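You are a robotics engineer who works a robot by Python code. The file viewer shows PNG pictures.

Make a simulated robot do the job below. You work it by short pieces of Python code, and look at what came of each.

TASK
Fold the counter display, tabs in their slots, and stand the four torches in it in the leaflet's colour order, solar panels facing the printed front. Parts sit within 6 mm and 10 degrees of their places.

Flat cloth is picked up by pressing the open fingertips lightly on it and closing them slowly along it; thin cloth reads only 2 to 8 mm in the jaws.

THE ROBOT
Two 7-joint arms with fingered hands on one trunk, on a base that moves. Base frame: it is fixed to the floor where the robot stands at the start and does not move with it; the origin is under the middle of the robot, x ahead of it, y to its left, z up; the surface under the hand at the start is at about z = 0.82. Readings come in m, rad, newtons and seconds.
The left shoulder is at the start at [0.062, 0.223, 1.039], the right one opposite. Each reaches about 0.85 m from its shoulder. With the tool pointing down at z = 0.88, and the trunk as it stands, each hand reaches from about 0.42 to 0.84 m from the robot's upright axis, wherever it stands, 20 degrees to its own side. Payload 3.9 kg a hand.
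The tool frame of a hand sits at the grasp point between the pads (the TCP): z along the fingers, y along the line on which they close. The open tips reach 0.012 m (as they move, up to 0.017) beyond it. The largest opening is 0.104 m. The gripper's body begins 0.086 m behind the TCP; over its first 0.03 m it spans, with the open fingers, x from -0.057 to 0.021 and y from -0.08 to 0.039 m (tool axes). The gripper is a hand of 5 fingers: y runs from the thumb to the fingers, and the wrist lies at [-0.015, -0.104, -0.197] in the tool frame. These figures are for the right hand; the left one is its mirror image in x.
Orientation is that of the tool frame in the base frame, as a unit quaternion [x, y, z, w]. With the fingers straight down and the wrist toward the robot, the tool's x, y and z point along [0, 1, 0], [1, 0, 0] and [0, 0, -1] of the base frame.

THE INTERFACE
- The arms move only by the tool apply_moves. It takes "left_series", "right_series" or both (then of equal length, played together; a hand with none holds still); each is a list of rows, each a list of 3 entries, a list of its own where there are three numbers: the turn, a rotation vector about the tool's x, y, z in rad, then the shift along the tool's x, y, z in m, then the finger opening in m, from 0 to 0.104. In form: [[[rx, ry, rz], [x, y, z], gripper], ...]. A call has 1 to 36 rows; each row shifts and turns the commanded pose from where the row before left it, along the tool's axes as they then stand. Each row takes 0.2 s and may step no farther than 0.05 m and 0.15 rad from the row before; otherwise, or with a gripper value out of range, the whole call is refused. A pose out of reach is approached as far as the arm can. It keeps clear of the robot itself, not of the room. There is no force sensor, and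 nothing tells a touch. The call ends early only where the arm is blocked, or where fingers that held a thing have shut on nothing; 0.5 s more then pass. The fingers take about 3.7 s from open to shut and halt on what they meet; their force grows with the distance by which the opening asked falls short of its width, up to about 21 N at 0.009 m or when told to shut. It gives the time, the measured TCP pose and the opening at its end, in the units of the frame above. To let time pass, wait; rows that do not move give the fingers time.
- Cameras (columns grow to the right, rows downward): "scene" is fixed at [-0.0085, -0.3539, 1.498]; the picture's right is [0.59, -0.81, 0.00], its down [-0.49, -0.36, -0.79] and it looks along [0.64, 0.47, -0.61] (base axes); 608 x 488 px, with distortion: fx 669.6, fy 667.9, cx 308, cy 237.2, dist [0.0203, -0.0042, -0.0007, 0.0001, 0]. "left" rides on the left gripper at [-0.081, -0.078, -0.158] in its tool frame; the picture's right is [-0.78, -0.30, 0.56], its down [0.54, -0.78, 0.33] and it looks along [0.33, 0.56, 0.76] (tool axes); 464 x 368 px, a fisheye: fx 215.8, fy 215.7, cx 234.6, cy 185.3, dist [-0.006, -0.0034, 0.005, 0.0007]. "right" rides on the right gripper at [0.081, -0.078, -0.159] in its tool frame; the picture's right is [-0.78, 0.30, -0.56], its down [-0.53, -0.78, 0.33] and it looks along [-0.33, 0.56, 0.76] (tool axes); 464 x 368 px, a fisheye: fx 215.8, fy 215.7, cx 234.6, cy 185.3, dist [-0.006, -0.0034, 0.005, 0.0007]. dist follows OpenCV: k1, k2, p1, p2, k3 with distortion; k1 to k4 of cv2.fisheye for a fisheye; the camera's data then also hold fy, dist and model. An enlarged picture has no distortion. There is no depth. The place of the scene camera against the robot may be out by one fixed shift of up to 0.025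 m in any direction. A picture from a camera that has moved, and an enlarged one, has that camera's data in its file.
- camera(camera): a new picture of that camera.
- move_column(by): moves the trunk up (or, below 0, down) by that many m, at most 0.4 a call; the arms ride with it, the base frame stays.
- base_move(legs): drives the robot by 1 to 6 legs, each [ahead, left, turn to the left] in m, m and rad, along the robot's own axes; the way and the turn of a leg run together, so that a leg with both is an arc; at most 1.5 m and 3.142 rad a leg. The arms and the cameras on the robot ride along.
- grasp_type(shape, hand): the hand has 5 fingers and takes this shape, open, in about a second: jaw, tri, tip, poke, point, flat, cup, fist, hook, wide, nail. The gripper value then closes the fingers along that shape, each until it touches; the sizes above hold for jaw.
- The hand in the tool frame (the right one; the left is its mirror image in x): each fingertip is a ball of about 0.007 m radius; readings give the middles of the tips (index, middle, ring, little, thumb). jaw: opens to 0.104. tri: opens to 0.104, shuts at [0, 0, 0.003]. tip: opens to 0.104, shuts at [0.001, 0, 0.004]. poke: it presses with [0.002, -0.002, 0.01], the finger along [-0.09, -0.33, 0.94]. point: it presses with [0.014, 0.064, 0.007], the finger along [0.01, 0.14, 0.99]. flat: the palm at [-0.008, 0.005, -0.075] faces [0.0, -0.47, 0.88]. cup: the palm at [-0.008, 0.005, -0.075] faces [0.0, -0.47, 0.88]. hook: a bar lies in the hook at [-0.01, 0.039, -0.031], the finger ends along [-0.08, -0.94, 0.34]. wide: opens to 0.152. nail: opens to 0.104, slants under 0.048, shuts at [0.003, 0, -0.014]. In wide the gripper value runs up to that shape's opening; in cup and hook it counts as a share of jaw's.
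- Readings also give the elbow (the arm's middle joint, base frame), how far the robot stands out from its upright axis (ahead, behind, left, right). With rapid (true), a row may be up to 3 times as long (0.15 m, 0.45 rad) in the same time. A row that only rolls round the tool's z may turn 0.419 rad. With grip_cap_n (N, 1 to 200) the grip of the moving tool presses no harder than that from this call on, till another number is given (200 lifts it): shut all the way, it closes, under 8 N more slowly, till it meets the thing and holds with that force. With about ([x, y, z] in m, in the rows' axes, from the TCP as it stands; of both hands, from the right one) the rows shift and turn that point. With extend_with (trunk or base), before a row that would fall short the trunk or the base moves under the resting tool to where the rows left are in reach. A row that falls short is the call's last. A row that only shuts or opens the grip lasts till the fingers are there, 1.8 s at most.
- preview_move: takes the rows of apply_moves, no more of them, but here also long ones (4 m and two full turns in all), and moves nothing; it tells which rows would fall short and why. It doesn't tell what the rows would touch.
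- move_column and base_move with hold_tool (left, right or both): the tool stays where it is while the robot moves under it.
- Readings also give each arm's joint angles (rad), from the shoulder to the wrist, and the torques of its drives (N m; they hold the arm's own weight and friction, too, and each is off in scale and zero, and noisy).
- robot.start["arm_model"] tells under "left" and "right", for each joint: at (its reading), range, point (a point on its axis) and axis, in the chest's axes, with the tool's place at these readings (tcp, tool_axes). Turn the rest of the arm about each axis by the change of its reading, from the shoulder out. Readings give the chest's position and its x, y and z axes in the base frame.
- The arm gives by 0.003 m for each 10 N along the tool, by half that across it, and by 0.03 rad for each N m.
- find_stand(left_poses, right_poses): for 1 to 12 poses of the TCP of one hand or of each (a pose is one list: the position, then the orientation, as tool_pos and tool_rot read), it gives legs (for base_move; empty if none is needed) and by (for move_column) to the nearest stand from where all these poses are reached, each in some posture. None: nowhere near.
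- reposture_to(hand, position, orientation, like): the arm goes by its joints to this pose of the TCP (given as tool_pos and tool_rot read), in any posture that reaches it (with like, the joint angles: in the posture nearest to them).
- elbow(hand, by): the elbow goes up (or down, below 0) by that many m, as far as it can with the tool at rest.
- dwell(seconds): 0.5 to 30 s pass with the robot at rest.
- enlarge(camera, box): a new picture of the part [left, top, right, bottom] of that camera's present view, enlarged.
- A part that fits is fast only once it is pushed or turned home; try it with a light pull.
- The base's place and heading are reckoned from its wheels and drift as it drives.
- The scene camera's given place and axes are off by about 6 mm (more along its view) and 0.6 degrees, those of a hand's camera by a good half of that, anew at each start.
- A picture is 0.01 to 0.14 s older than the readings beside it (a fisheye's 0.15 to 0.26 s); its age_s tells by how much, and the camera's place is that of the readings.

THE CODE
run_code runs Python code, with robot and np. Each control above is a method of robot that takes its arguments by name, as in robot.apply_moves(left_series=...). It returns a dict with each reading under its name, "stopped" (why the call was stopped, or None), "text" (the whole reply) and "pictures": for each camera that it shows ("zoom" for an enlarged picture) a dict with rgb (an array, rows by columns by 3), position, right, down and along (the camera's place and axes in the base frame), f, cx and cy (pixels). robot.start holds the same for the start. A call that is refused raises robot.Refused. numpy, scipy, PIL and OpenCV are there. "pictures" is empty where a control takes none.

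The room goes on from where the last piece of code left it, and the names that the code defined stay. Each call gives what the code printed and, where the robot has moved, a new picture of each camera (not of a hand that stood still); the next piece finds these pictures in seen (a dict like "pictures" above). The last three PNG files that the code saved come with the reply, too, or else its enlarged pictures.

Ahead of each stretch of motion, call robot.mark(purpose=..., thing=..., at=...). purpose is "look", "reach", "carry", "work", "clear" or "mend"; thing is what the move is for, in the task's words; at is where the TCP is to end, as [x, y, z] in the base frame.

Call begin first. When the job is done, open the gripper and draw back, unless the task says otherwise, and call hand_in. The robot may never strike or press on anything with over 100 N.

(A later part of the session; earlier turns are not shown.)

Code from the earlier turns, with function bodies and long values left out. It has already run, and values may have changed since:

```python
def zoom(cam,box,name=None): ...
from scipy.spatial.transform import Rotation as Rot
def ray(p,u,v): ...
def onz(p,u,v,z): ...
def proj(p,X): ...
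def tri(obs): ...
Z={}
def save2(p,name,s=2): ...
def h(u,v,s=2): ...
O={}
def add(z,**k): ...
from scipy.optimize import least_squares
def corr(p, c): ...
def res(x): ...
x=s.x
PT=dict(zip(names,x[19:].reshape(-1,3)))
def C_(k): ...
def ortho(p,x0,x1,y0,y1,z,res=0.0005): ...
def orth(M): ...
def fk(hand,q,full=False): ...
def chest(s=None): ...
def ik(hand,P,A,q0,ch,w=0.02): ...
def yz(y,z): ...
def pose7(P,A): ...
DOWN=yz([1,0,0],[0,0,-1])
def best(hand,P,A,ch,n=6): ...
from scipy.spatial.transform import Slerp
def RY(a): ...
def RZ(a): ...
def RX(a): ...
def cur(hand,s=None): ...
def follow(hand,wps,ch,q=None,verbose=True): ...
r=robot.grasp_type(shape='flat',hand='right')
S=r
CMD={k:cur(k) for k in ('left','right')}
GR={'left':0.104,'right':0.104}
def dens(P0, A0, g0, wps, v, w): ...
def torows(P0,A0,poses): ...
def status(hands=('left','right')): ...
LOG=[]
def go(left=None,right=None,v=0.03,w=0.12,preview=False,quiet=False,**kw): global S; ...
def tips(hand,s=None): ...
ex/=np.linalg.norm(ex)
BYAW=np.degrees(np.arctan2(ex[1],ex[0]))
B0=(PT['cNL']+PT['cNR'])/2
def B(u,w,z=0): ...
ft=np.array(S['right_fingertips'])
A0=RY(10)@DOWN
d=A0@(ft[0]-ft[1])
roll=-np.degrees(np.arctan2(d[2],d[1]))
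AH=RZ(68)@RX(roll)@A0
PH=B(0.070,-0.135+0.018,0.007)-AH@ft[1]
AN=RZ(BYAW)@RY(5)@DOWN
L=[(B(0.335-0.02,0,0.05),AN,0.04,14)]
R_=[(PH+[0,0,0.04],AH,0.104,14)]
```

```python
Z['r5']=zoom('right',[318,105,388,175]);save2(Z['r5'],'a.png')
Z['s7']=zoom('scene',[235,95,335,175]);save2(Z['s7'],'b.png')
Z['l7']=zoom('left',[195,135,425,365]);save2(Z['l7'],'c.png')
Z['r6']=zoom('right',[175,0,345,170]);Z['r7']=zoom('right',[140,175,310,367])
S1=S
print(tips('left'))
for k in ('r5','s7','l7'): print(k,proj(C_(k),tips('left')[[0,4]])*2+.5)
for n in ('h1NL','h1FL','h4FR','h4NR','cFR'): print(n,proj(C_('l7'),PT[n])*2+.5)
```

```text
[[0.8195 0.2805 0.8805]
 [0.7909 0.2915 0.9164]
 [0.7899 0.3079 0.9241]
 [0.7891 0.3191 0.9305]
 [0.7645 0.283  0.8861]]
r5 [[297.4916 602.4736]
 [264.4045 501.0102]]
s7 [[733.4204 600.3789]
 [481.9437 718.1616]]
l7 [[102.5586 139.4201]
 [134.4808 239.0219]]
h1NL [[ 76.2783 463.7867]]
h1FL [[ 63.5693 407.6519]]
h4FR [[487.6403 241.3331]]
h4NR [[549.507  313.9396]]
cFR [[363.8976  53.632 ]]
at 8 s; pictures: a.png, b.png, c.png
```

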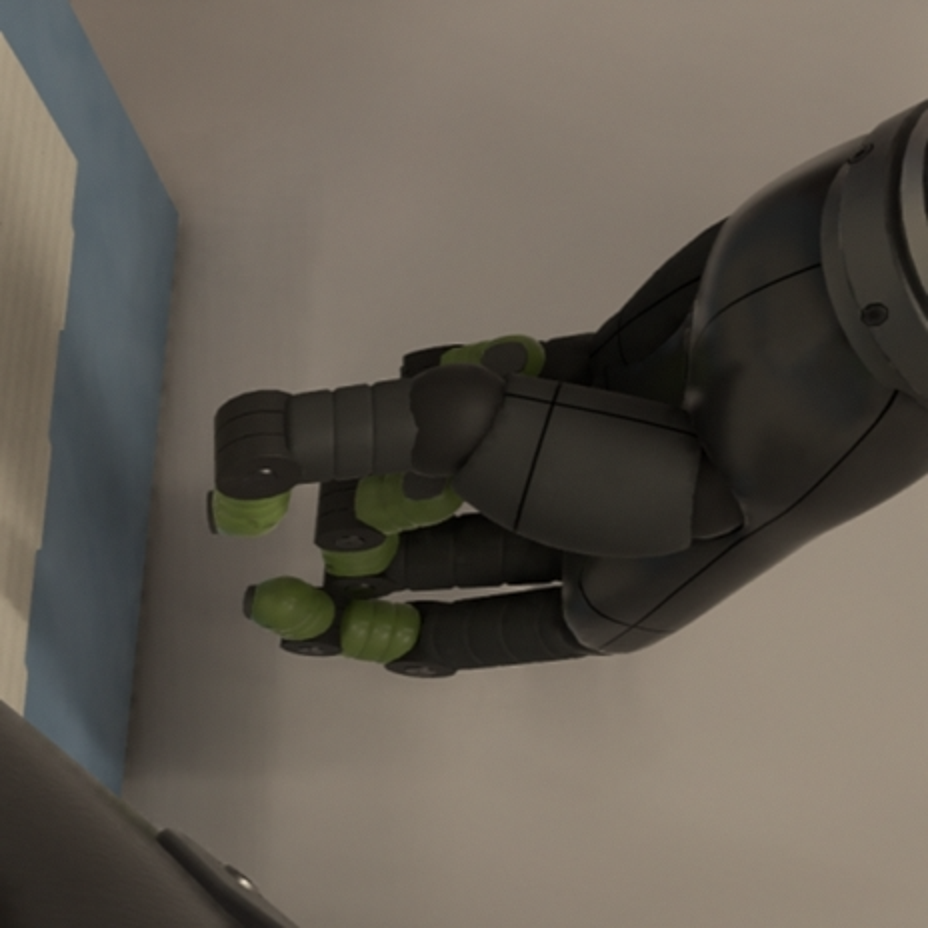

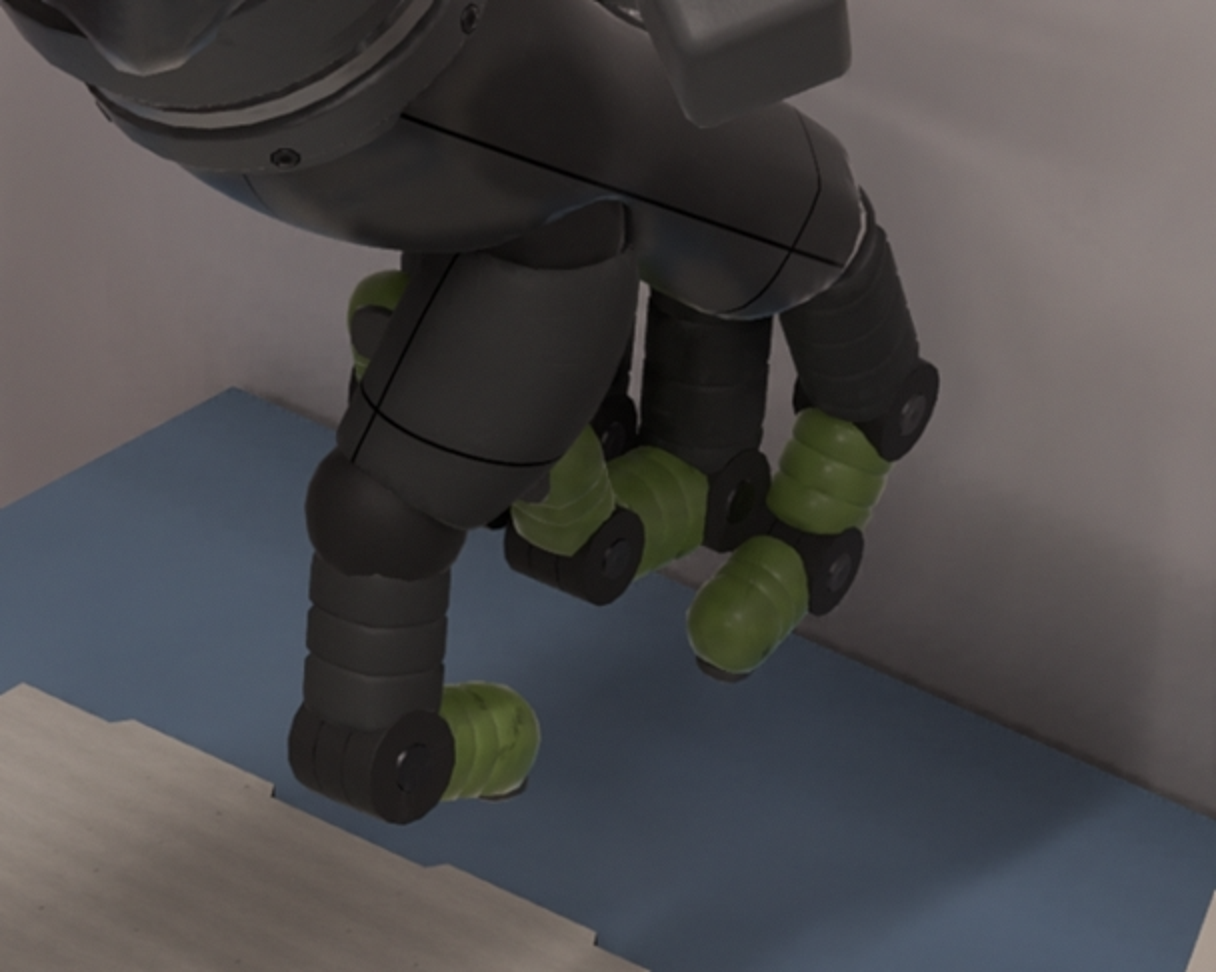

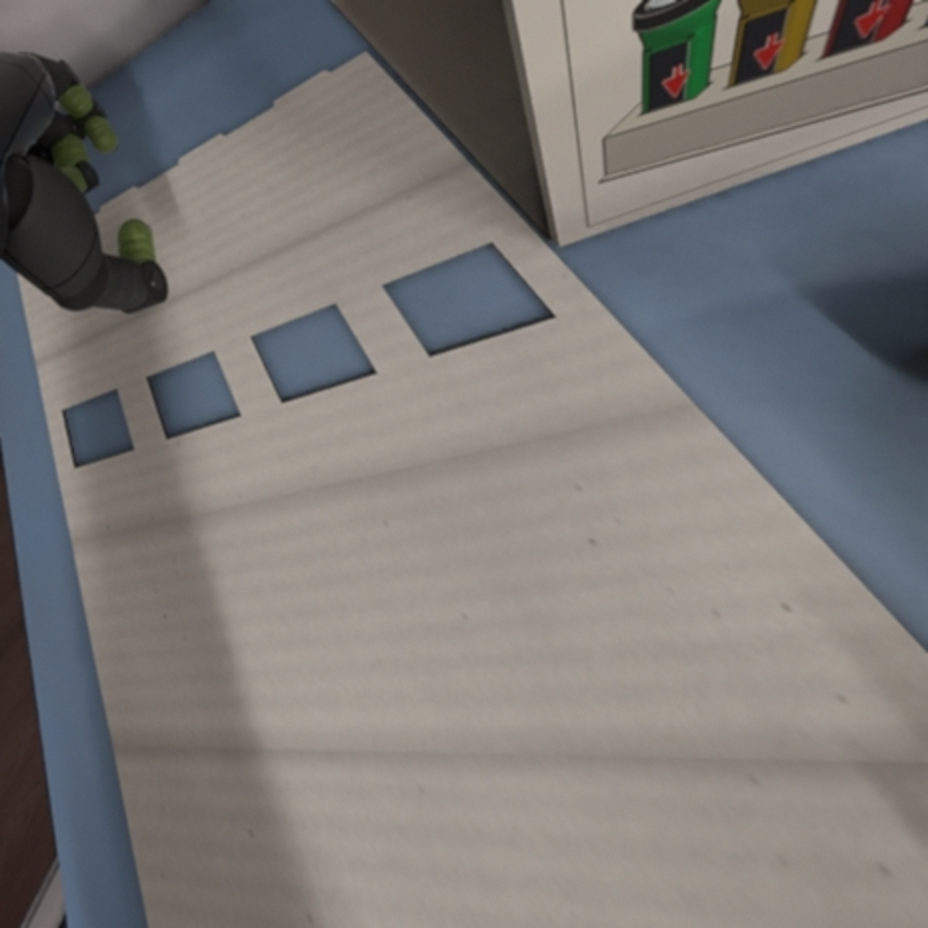

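```python
save2(Z['r6'],'a.png');save2(Z['r7'],'b.png');save2(Z['l6'],'c.png')
```

```text
at 8 s; pictures: a.png, b.png, c.png
```

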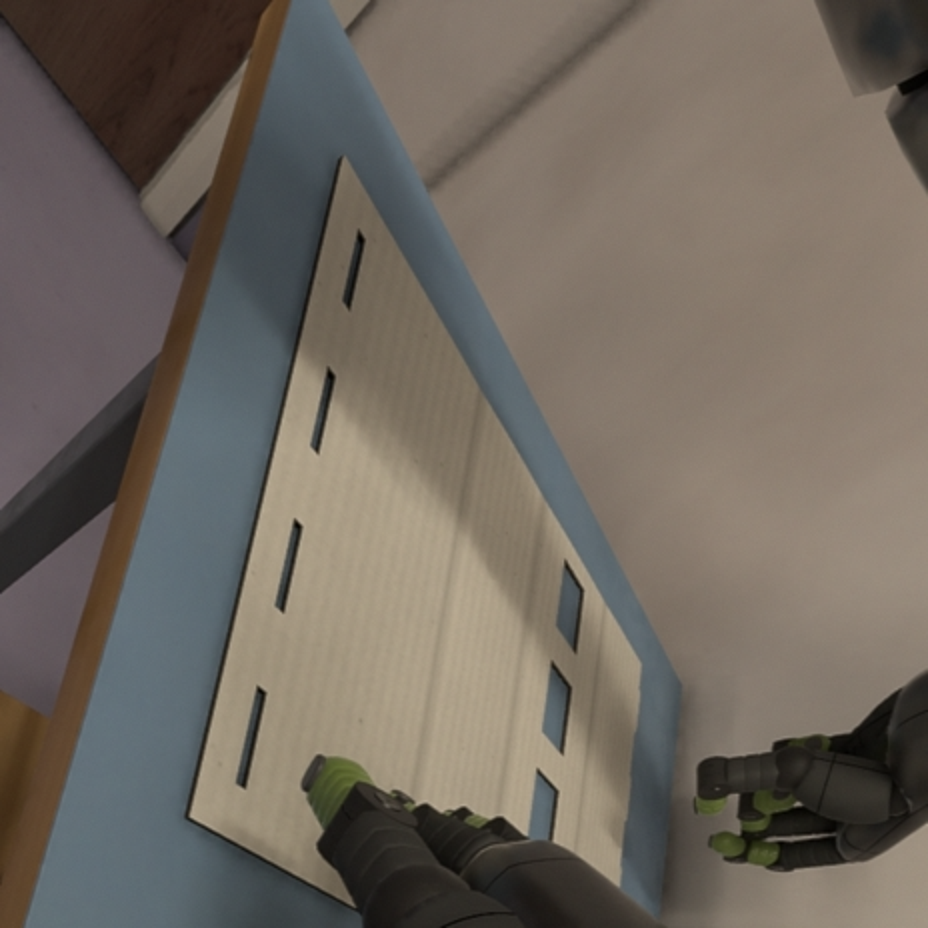

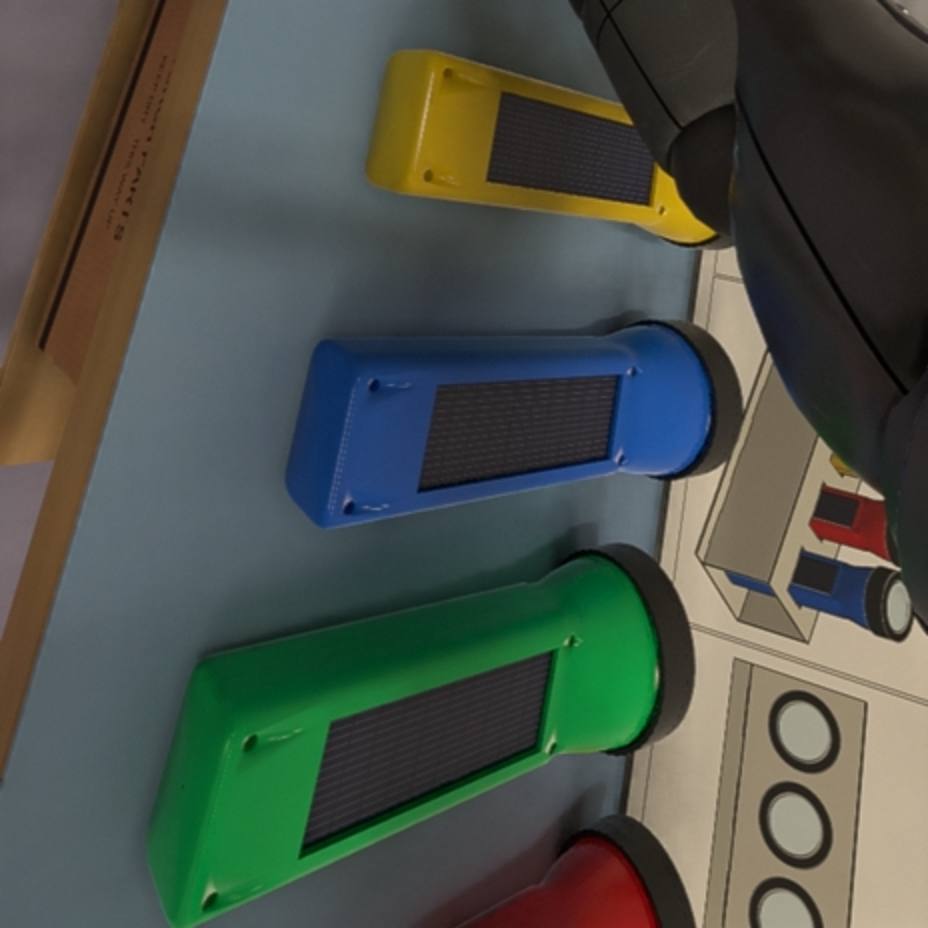

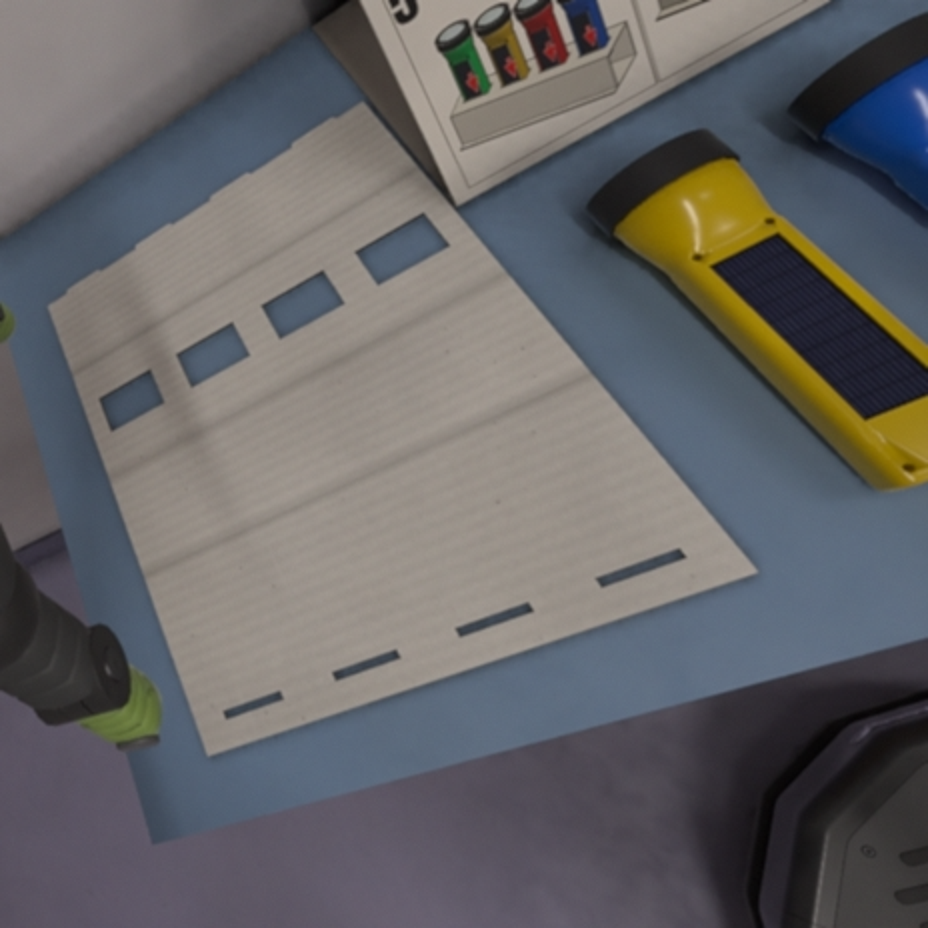

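```python
add('l7',h1FL=(62,410),h1FR=(118,390),h1NR=(134,450),h1NL=(75,468),h2FL=(147,378),h2FR=(215,351),h2NR=(241,416),h2NL=(167,438),h3FL=(250,337),h3FR=(335,304),h3NR=(377,373),h3NL=(282,403),h4FL=(383,285),h4FR=(493,242),h4NR=(555,317),h4NL=(429,356),cFR=(367,52),LBL=(558,246))
add('r6',cNL=(344,155),cNR=(190,817),cFL=(641,660),s1NL=(358,229),s1FL=(365,240),s1FR=(350,310),s1NR=(343,300),s2NL=(328,366),s2FL=(336,375),s2FR=(318,454),s2NR=(311,446),s3NL=(295,518),s3FL=(303,525),s3FR=(283,613),s3NR=(275,607),s4NL=(258,686),s4FL=(267,692),s4FR=(245,789),s4NR=(236,784),h1NL=(566,559),h1FL=(584,592),h1FR=(576,655),h1NR=(556,626),h2NL=(552,660),h2FL=(572,687),h2FR=(562,756),h2NR=(541,732))
add('r7',yTL=(448,74),yTR=(429,176),yHR=(661,210),bTL=(374,385),bTR=(349,507),bHL=(632,371),bHR=(620,458),gTL=(250,742),gTR=(210,901),gHL=(571,641),gHR=(552,747))
add('l6',cNL=(210,757),cNR=(758,573),cFL=(48,307),cFR=(364,100),h1FL=(98,398),h1FR=(151,369),h1NR=(164,403),h1NL=(111,432),h2FL=(176,355),h2FR=(234,322),h2NR=(250,355),h2NL=(191,387),h3FL=(261,306),h3FR=(324,270),h3NR=(345,302),h3NL=(279,338),h4FL=(355,252),h4FR=(424,212),h4NR=(450,246),h4NL=(377,284),yHL=(698,257),yHR=(770,221),yTL=(909,468),LBL=(457,205))
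GRP={'l1':'l0','l2':'l0','l3':'l0','r1':'r0','r2':'r0','l6':'l1','l7':'l2','r5':'r2','r6':'r2','r7':'r2'}
gs=['l0','r0','l1','l2','r2']
tl=tips('left',S1);t0l=tips('left',robot.start);t0r=tips('right',robot.start)
KN=[('s7',h(732,627),tl[0],1),('s7',h(492,738),tl[4],1),('r5',h(280,604),tl[0],1),('s5',h(305,850),t0l[4],0),('s5',h(947,588),t0l[0],0),('s6',h(563,752),t0r[4],0)]
def rigid(p,t,rv,c):
    Rm=Rot.from_rotvec(rv).as_matrix();q=dict(p);q['position']=c+Rm@(p['position']-c)+t
    for k in ('right','down','along'): q[k]=Rm@p[k]
    return q
names=[n for n,o in O.items() if len(o)>1]
X0=np.array([PT[n] for n in names])
def cams(x):
    C={'s':x[0:6],'l':x[6:12],'r':x[12:18]};od=x[19:22];G=x[22:52].reshape(5,6);P={}
    for k in Z:
        p=corr(Z[k],C[k[0]])
        if k in GRP:
            g=G[gs.index(GRP[k])];p=rigid(p,g[:3],g[3:],p['position'])
            if GRP[k][1]=='0': p=rigid(p,np.r_[od[:2],0],[0,0,od[2]],np.zeros(3))
        P[k]=p
    return P
def res(x):
    P=cams(x);zt=x[18];X=x[52:].reshape(-1,3);r=[]
    by={}
    for i,n in enumerate(names):
        for a,u,v in O[n]: by.setdefault(a,[]).append((i,u,v))
        if n[0] in 'hsc': r.append((X[i,2]-zt)/0.0003)
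    for a,l in by.items():
        l=np.array(l);r+=list(((proj(P[a],X[l[:,0].astype(int)])-l[:,1:])/0.5).ravel())
    for a,uv,Xk,ph in KN:
        o,d=ray(P[a],*uv);r+=list(np.cross(Xk+(0 if ph else np.r_[x[19:21],0])-o,d)/0.002)
    r+=list(x[0:3]/0.015)+list(x[3:6]/0.008)
    for k in (6,12): r+=list(x[k:k+3]/0.003)+list(x[k+3:k+6]/0.005)
    r+=list(x[19:22]/0.002)+list((x[22:52].reshape(5,6)/[.001,.001,.001,.002,.002,.002]).ravel())
    return np.array(r)
s=least_squares(res,np.r_[x[:19],np.zeros(33),X0.ravel()],x_scale=0.001,loss='soft_l1',f_scale=2)
x2=s.x;print(x2[:18].reshape(3,6),x2[18:22],'\n',x2[22:52].reshape(5,6),np.sqrt(np.mean(s.fun**2)))
cov=np.linalg.inv(s.jac.T@s.jac);print(np.sqrt(np.diag(cov))[:22])
CAL={'s':x2[0:6],'l':x2[6:12],'r':x2[12:18]};ZT=x2[18]
PT=dict(zip(names,x2[52:].reshape(-1,3)))
ex=(PT['cFL']-PT['cNL']+PT['cFR']-PT['cNR']);BYAW=np.degrees(np.arctan2(ex[1],ex[0]));B0=(PT['cNL']+PT['cNR'])/2;B0[2]=ZT
def toB(X): return (np.array(X)-B0)@RZ(BYAW)
print(BYAW,B0)
for n in names: print(n,PT[n],toB(PT[n]))
print('creases',[toB(onz(C_('l7'),*h(*p),ZT)) for p in [(400,197),(230,274),(600,425),(300,491),(700,762),(300,753)]])
print('table edge',[toB(onz(C_('r6'),*h(*p),ZT-0.002)) for p in [(290,5),(30,915)]])
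```

```text
[[ 0.0003  0.0021  0.0185 -0.0134  0.0008 -0.0087]
 [-0.0021  0.0007 -0.0004  0.0016  0.0025 -0.0011]
 [ 0.0017  0.     -0.0041 -0.0014  0.0035  0.0008]] [0.8216 0.0004 0.0004 0.0001] 
 [[-0.0003  0.0006  0.001   0.0001 -0.0014 -0.0009]
 [-0.0002 -0.      0.0001  0.0002 -0.0008 -0.0001]
 [ 0.0003 -0.0008 -0.0008 -0.0008  0.0013  0.0008]
 [ 0.      0.0004 -0.      0.0002  0.     -0.    ]
 [-0.0001  0.0001  0.0003 -0.0008 -0.0004 -0.0004]] 0.7312974626924699
[0.0021 0.0014 0.0023 0.001  0.0019 0.0015 0.0014 0.0012 0.0017 0.0023 0.0022 0.0025 0.0011 0.0013 0.0015 0.0022 0.0018 0.0021 0.0015 0.0011 0.0011
 0.0013]
-2.667097497763565 [0.4765 0.3002 0.8216]
h1NL [0.6878 0.4114 0.8216] [0.2059 0.121  0.    ]
h1FL [0.7163 0.4102 0.8215] [ 0.2345  0.1211 -0.0001]
h1FR [0.7138 0.3655 0.8217] [0.234  0.0764 0.0001]
h1NR [0.6856 0.3673 0.8217] [0.2058 0.0768 0.0001]
h2NL [0.6848 0.3458 0.8216] [ 0.206   0.0552 -0.    ]
h2FL [0.713  0.3444 0.8216] [0.2342 0.0552 0.    ]
h2FR [0.7108 0.3    0.8216] [ 0.2341  0.0107 -0.    ]
h2NR [0.6824 0.3015 0.8216] [0.2056 0.0109 0.    ]
h3NL [0.6816 0.28   0.8217] [ 0.2058 -0.0106  0.0001]
h3FL [0.71   0.2787 0.8216] [ 0.2343 -0.0106 -0.    ]
h3FR [0.7078 0.2342 0.8215] [ 0.2341 -0.0551 -0.0001]
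h3NR [0.6793 0.2357 0.8216] [ 0.2056 -0.0549 -0.    ]
h4NL [0.6785 0.2144 0.8216] [ 0.2059 -0.0763  0.    ]
h4FL [0.7067 0.2128 0.8215] [ 0.2341 -0.0766 -0.0001]
h4FR [0.7046 0.1686 0.8215] [ 0.234  -0.1209 -0.0001]
h4NR [0.6763 0.1702 0.8216] [ 0.2056 -0.1206 -0.    ]
cFL [0.8151 0.4191 0.8216] [0.3327 0.1346 0.    ]
cFR [0.8017 0.1503 0.8216] [ 0.3319 -0.1346  0.    ]
cNR [0.4702 0.1659 0.8214] [ 0.     -0.1344 -0.0002]
s1NL [0.496  0.4166 0.8214] [ 0.0141  0.1172 -0.0002]
s1FL [0.5002 0.4162 0.8215] [ 0.0183  0.117  -0.0001]
s1FR [0.4985 0.3806 0.8217] [0.0183 0.0814 0.0001]
s1NR [0.4942 0.3808 0.8216] [0.014  0.0814 0.    ]
s2NL [0.4928 0.3507 0.8215] [ 0.014   0.0512 -0.0001]
s2FL [0.4971 0.3503 0.8217] [0.0183 0.051  0.0001]
s2FR [0.4954 0.3147 0.8217] [0.0182 0.0154 0.0001]
s2NR [0.4912 0.315  0.8216] [0.014  0.0155 0.    ]
s3NL [0.4897 0.2848 0.8216] [ 0.0139 -0.0147 -0.    ]
s3FL [0.4939 0.2845 0.8218] [ 0.0181 -0.0148  0.0002]
s3FR [0.4923 0.249  0.8217] [ 0.0182 -0.0504  0.0001]
s3NR [0.4881 0.2492 0.8216] [ 0.014  -0.0503  0.    ]
s4NL [0.4867 0.2192 0.8215] [ 0.014  -0.0804 -0.0001]
s4FL [0.491  0.219  0.8216] [ 0.0183 -0.0804 -0.    ]
s4FR [0.4891 0.1832 0.8217] [ 0.0181 -0.1163  0.0001]
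s4NR [0.485  0.1835 0.8215] [ 0.0139 -0.1161 -0.0001]
cNL [0.4827 0.4344 0.8216] [-0.      0.1344  0.    ]
yTL [0.4841 0.1079 0.8448] [ 0.0166 -0.1917  0.0232]
yTR [0.483  0.0787 0.8452] [ 0.0168 -0.221   0.0236]
yHL [0.5906 0.1048 0.8564] [ 0.1231 -0.1898  0.0348]
yHR [0.5902 0.0758 0.8565] [ 0.124  -0.2188  0.0349]
bTL [0.4765 0.0238 0.845 ] [ 0.0129 -0.2761  0.0234]
bTR [ 0.4752 -0.0052  0.8451] [ 0.013  -0.3051  0.0235]
bHL [0.5828 0.0186 0.8571] [ 0.1193 -0.2763  0.0355]
bHR [ 0.5823 -0.0101  0.8565] [ 0.1201 -0.305   0.0349]
gTL [ 0.4585 -0.0504  0.8451] [-0.0016 -0.3511  0.0235]
gTR [ 0.4557 -0.0794  0.8452] [-0.003  -0.3801  0.0236]
gHL [ 0.5646 -0.0612  0.8572] [ 0.1048 -0.3569  0.0356]
gHR [ 0.5626 -0.0899  0.8564] [ 0.1042 -0.3856  0.0348]
rTL [ 0.4884 -0.1526  0.8454] [ 0.033  -0.4517  0.0238]
rTR [ 0.4846 -0.1813  0.8452] [ 0.0305 -0.4805  0.0236]
rHL [ 0.5936 -0.1669  0.8575] [ 0.1387 -0.4611  0.0359]
rHR [ 0.5915 -0.1953  0.856 ] [ 0.1379 -0.4896  0.0344]
LBL [0.6956 0.1531 0.8235] [ 0.2258 -0.1367  0.0019]
LTL [0.8464 0.1432 1.0826] [ 0.3769 -0.1396  0.261 ]
creases [array([ 0.2634, -0.1048,  0.    ]), array([ 0.2642, -0.0156,  0.    ]), array([ 0.1748, -0.1099,  0.    ]), array([ 0.1753, -0.0015,  0.    ]), array([ 0.1046, -0.0763,  0.    ]), array([0.1046, 0.042 , 0.    ])]
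table edge [array([-0.0342,  0.1575, -0.002 ]), array([-0.0389, -0.1789, -0.002 ])]
at 8 s; pictures: none, as the robot has not moved
```

```python
def sync(*hs):
    for k in hs or ('left','right'): CMD[k]=cur(k)
sync()
IDX=np.array([-0.0008,0.0277,-0.0138])
def AL(p): return RZ(BYAW)@RY(p)@DOWN
PH=B(0.070,-0.135+0.018,0.007-0.0045)-AH@ft[1]
go([(B(0.346,0,0.012)-AL(3)@IDX,AL(3),0.04,3),(B(0.346,0,0.0055)-AL(3)@IDX,AL(3),0.04,2)],[(PH+[0,0,0.008],AH,None,3),(PH,AH,None,2)])
print(S['left_fingertips'],S['right_fingertips']);print(toB(tips('left')),toB(tips('right')))
def look(cam,X,half,name=None,s=2):
    p=robot.camera(camera=cam)['pictures'][cam];H,W=p['rgb'].shape[:2]
    u,v=proj(corr(p,CAL[cam[0]]),X)[0]
    z=zoom(cam,[int(max(0,u-half)),int(max(0,v-half)),int(min(W-1,u+half)),int(min(H-1,v+half))])
    if name: save2(z,name,s)
    return corr(z,CAL[cam[0]])
pa=look('right',B(0.33,0,0.01),28,'a.png');pb=look('scene',B(0.33,0,0.01),40,'b.png');pc=look('left',B(0.33,0,0.005),35,'c.png')
```

```text
t 9.2
left pos [0.7943 0.2894 0.8146] err mm [ 0.5  3.2 -0.2] rot err [-0.23  0.25 -0.  ] grip 0.0404 
  q [1.473, 0.576, -1.023, 1.042, 0.974, -1.208, 0.326] tau [16.25, 1.51, 6.0, 2.96, -0.23, 0.56, 0.05]
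right pos [0.492  0.0875 0.824 ] err mm [-0.2  1.4  2.4] rot err [ 0.8  -0.21  0.16] grip 0.0001 
  q [1.735, 0.183, -1.581, 2.004, -2.166, 1.365, -2.531] tau [14.3, 0.04, 3.87, 0.93, -0.74, -0.22, -0.09]
[[-0.0026, 0.027, -0.0138], [0.0089, -0.0043, -0.0471], [0.0253, -0.0067, -0.0546], [0.0364, -0.0085, -0.0608], [-0.0009, -0.0276, -0.0148]] [[0.0101, 0.0953, -0.0233], [-0.0102, 0.1058, -0.018], [-0.032, 0.0986, -0.0239], [-0.054, 0.0733, -0.0329], [0.0404, 0.0561, -0.0473]]
[[0.3457 0.0015 0.0053]
 [0.3164 0.0131 0.0402]
 [0.3144 0.0296 0.0478]
 [0.313  0.0407 0.054 ]
 [0.2913 0.0032 0.0093]] [[ 0.0465 -0.1155  0.0064]
 [ 0.0699 -0.1136  0.0068]
 [ 0.085  -0.1255  0.0208]
 [ 0.0925 -0.1531  0.0404]
 [-0.0016 -0.1355  0.0242]]
at 9 s; pictures: scene, right, left, a.png, b.png, c.png
```

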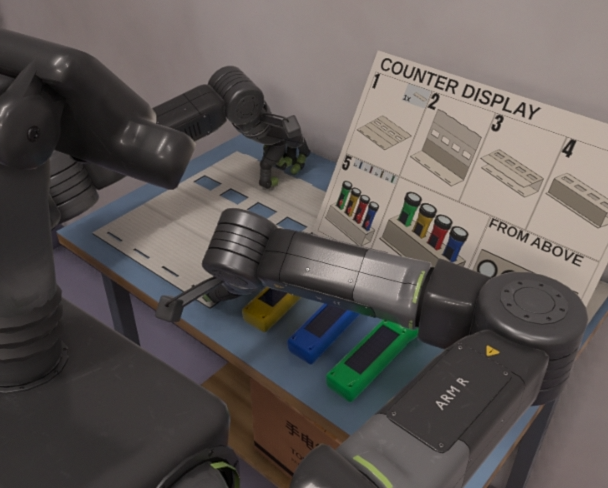

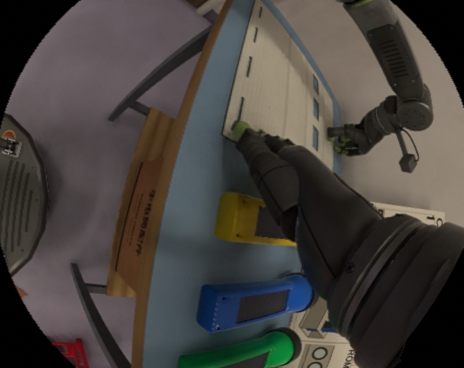

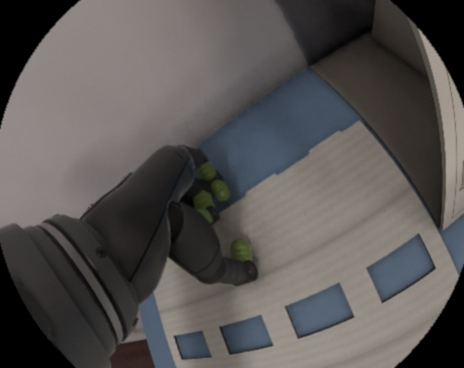

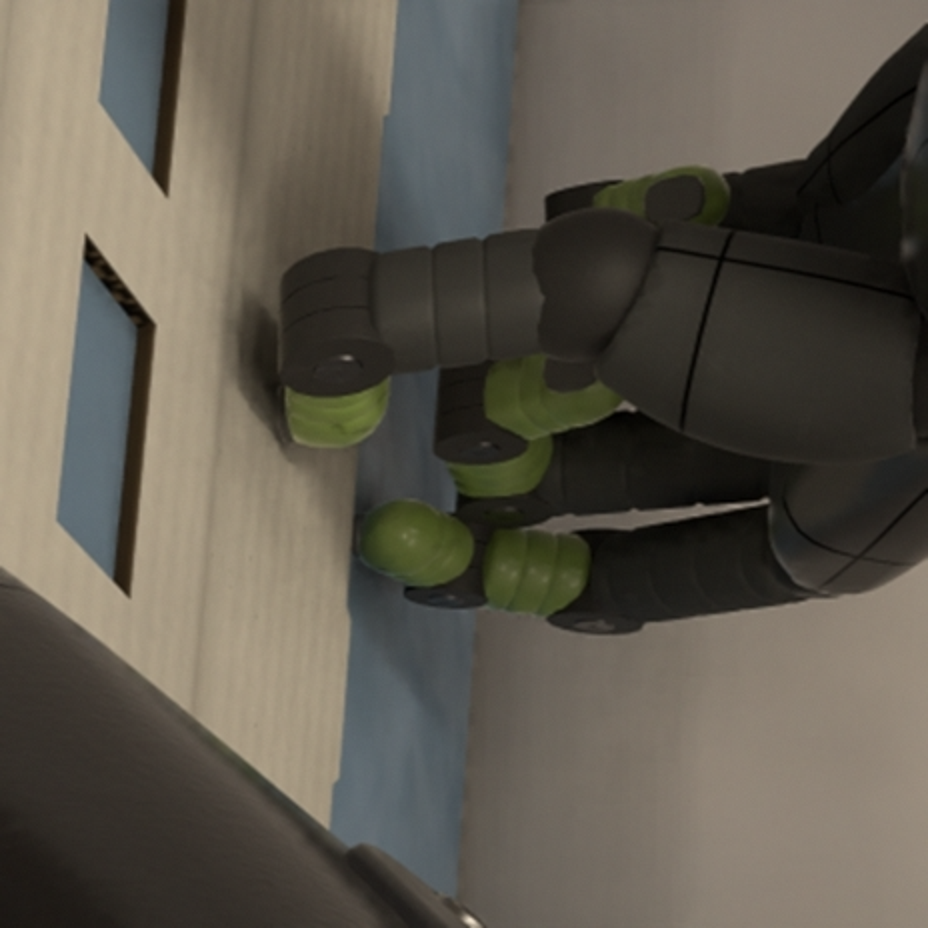

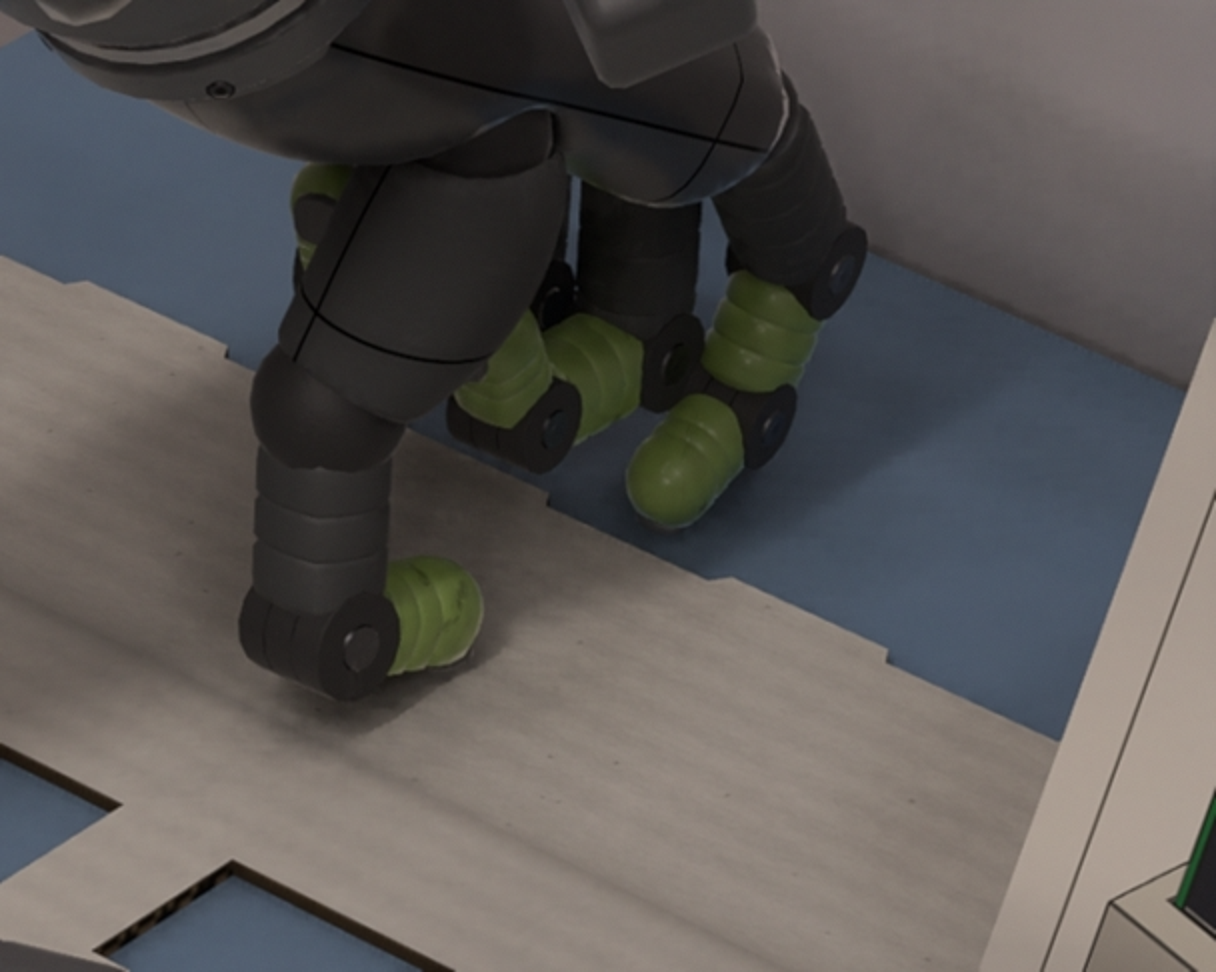

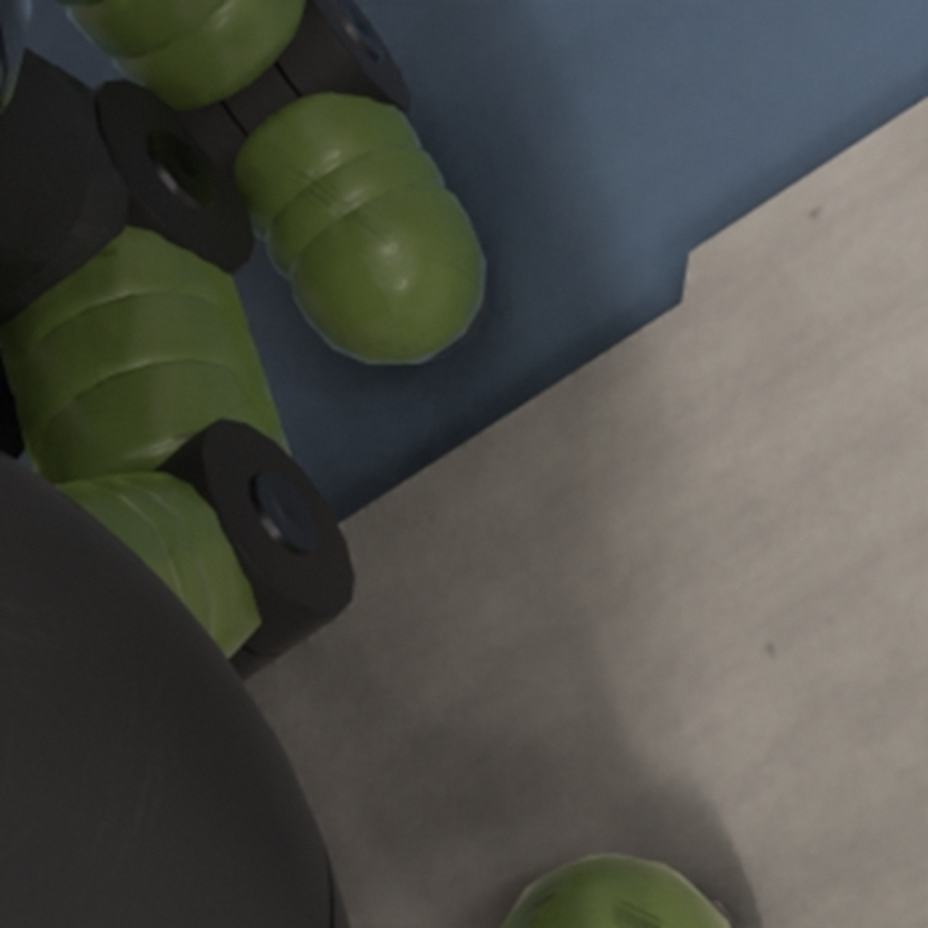

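```python
CMD['left']=(CMD['left'][0]+[0.0008,0.0032,-0.001],CMD['left'][1]);CMD['right']=(CMD['right'][0]+[0.0002,0.002,0],CMD['right'][1])
def LI(u,w,z,p,g=None,n=None,pt=None):
    pt=IDX if pt is None else pt
    t=(B(u,w,z)-AL(p)@pt,AL(p),g)
    return t+(n,) if n else t
robot.mark(purpose='work',thing='counter display',at=[float(v) for v in LI(0.332,0.003,0.016,3)[0]])
go([LI(0.335,0.003,0.0045,3,n=4),LI(0.333,0.003,0.0075,3,n=2),LI(0.332,0.003,0.016,3,n=2)])
print(S['left_fingertips']);print(toB(tips('left'))[[0,4]],toB(tips('right'))[:2])
pa=look('right',B(0.33,0,0.01),28,'a.png');pb=look('scene',B(0.33,0,0.01),60,'b.png');pc=look('left',B(0.33,0,0.012),35,'c.png')
```

```text
t 11.3
left pos [0.7782 0.2896 0.8248] err mm [-1.7 -0.2 -0.5] rot err [-0.14  0.33 -0.  ] grip 0.0403 
  q [1.464, 0.625, -1.011, 1.147, 0.972, -1.255, 0.37] tau [17.22, 2.28, 6.72, 3.2, -0.2, 0.58, 0.05]
[[-0.0026, 0.027, -0.0138], [0.0089, -0.0043, -0.0471], [0.0253, -0.0067, -0.0546], [0.0364, -0.0085, -0.0608], [-0.0009, -0.0276, -0.0148]]
[[0.3297 0.0009 0.0154]
 [0.2752 0.0026 0.0196]] [[ 0.0468 -0.1127  0.0062]
 [ 0.0712 -0.1137  0.0061]]
at 11 s; pictures: scene, left, a.png, b.png, c.png
```

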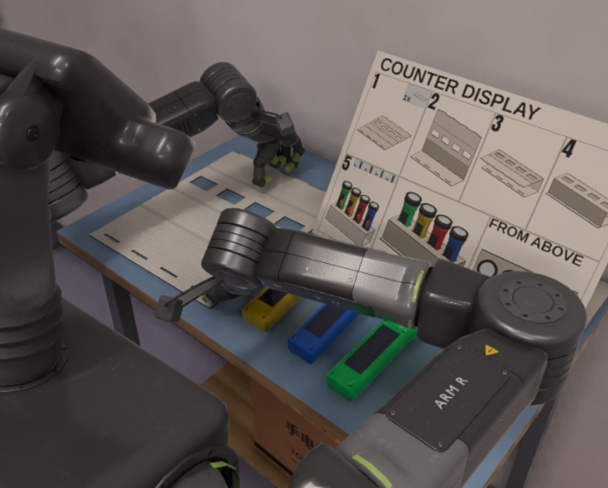

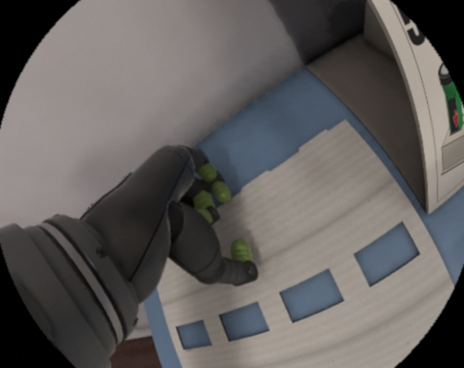

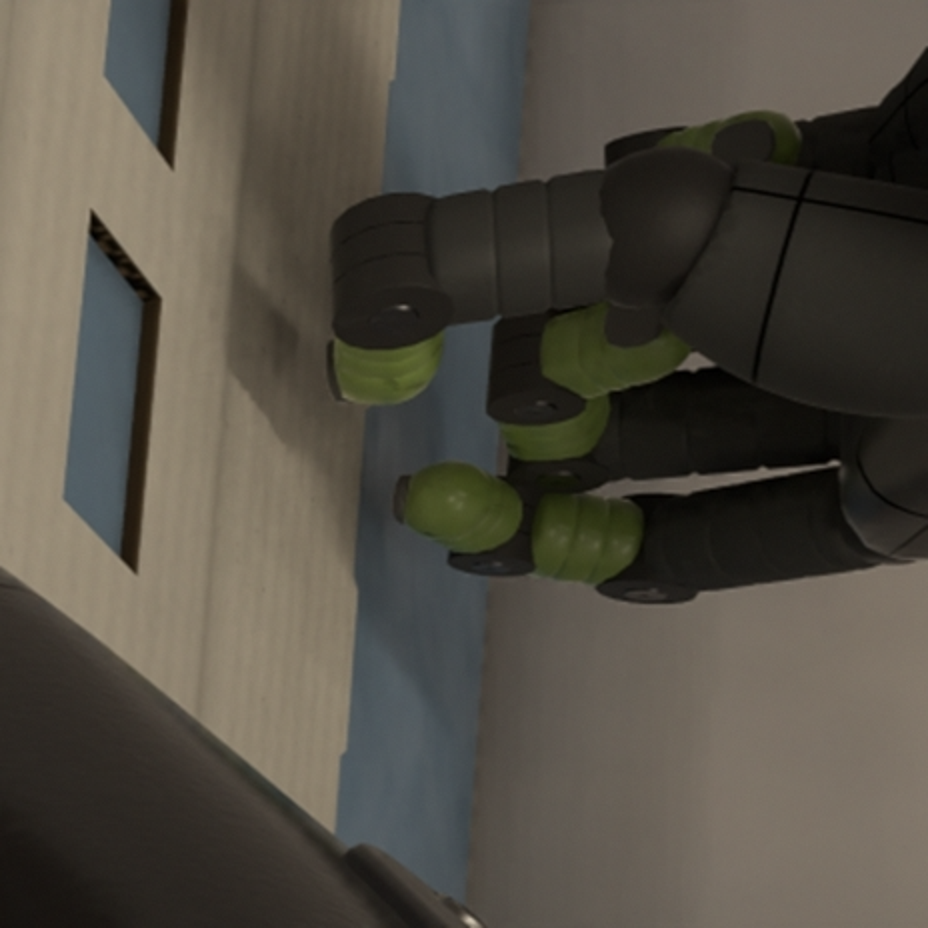

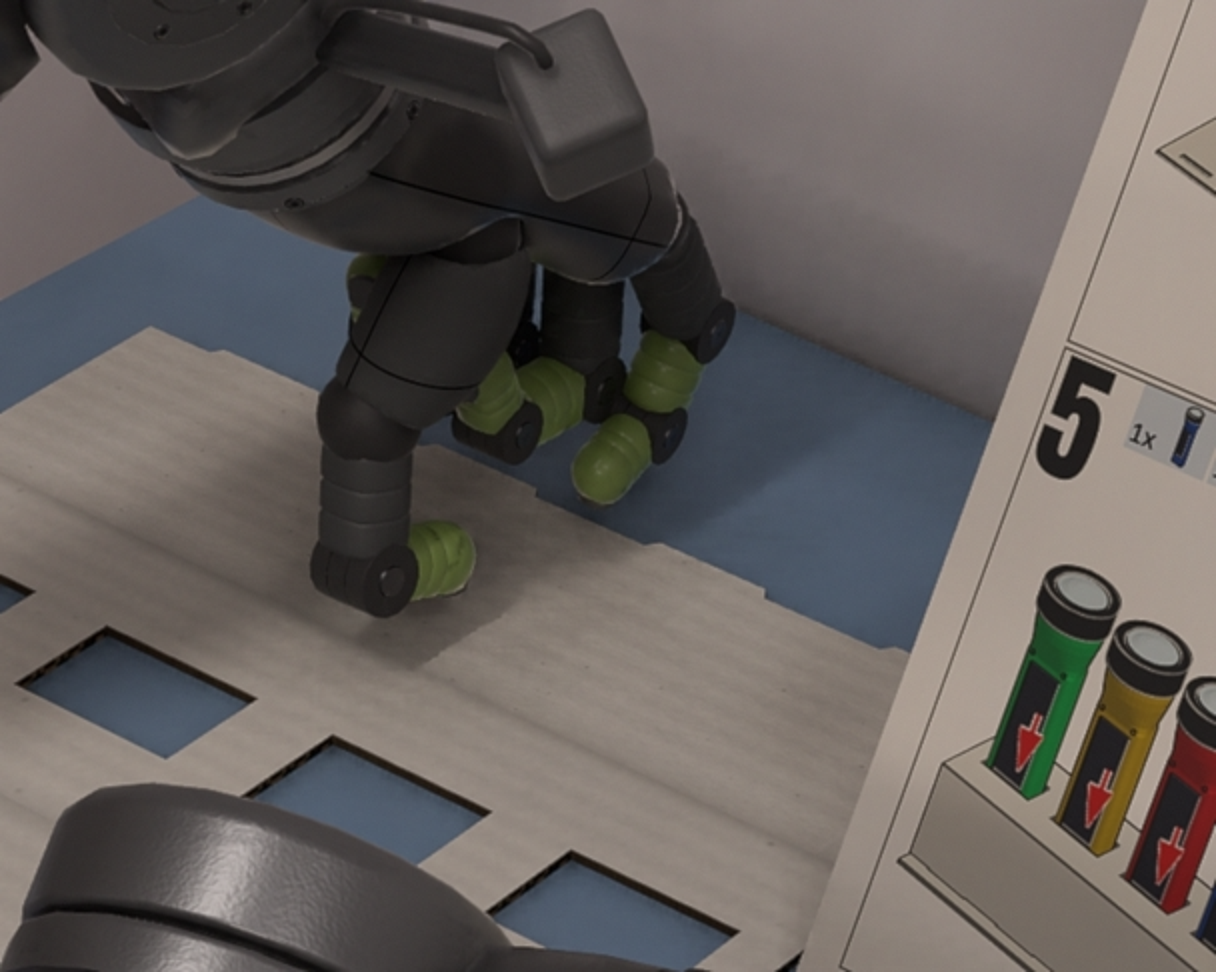

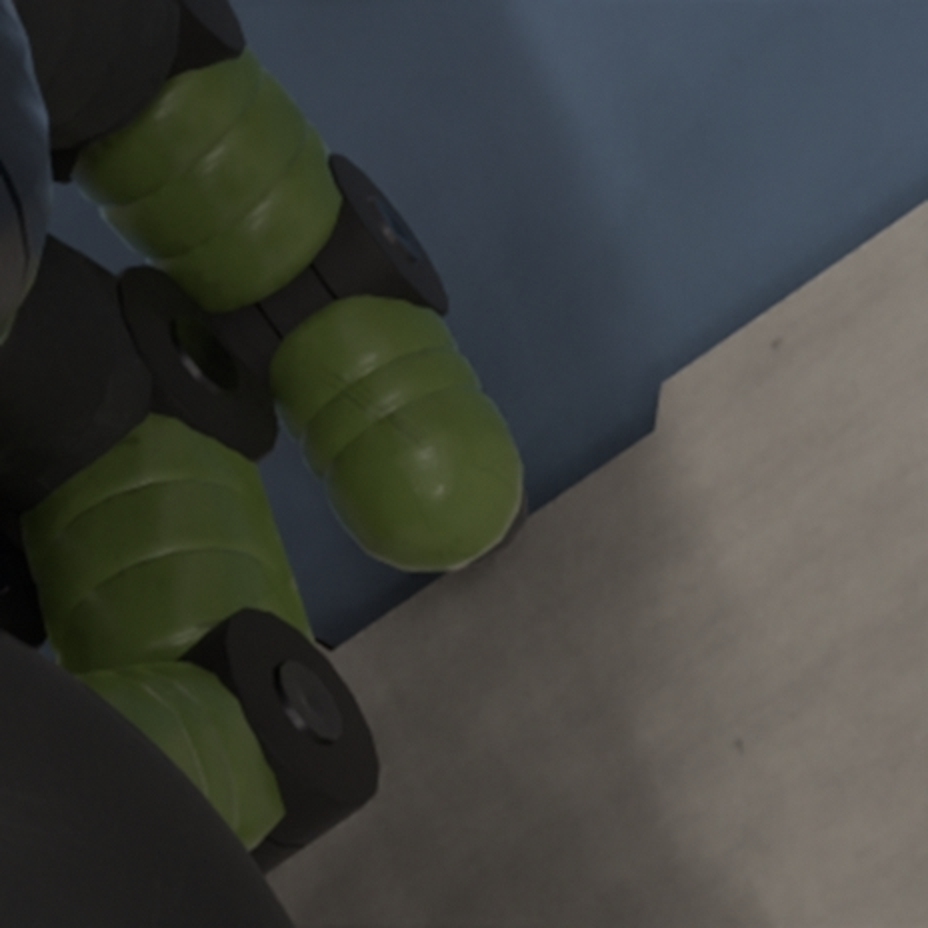

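```python
for nm,uv in [('cFL',(151,326)),('h2FL',(107,626)),('h2FR',(258,699)),('h2NL',(18,684)),('h3FL',(333,735)),('h3FR',(491,812)),('h4FL',(572,850)),('h4FR',(739,931))]:
    print(nm,toB(onz(pb,*h(*uv),ZT)),toB(PT[nm]))
print([toB(onz(pc,*h(*uv),ZT)) for uv in [(655,430),(331,651),(664,380),(925,202)]])
pa=look('right',tips('left')[0],12,'a.png');pb=look('scene',tips('left')[0]+[-0.02,0,0],22,'b.png');pc=look('left',tips('left')[4],25,'c.png')
```

```text
cFL [0.3271 0.1408 0.    ] [0.3327 0.1346 0.    ]
h2FL [0.2302 0.0596 0.    ] [0.2342 0.0552 0.    ]
h2FR [0.231  0.0152 0.    ] [ 0.2341  0.0107 -0.    ]
h2NL [0.2021 0.0586 0.    ] [ 0.206   0.0552 -0.    ]
h3FL [ 0.2314 -0.0062  0.    ] [ 0.2343 -0.0106 -0.    ]
h3FR [ 0.232  -0.0503  0.    ] [ 0.2341 -0.0551 -0.0001]
h4FL [ 0.2327 -0.072   0.    ] [ 0.2341 -0.0766 -0.0001]
h4FR [ 0.2334 -0.116   0.    ] [ 0.234  -0.1209 -0.0001]
[array([ 0.3312, -0.0094,  0.    ]), array([0.3307, 0.0225, 0.    ]), array([ 0.3343, -0.0116,  0.    ]), array([ 0.3346, -0.0351,  0.    ])]
at 11 s; pictures: a.png, b.png, c.png
```

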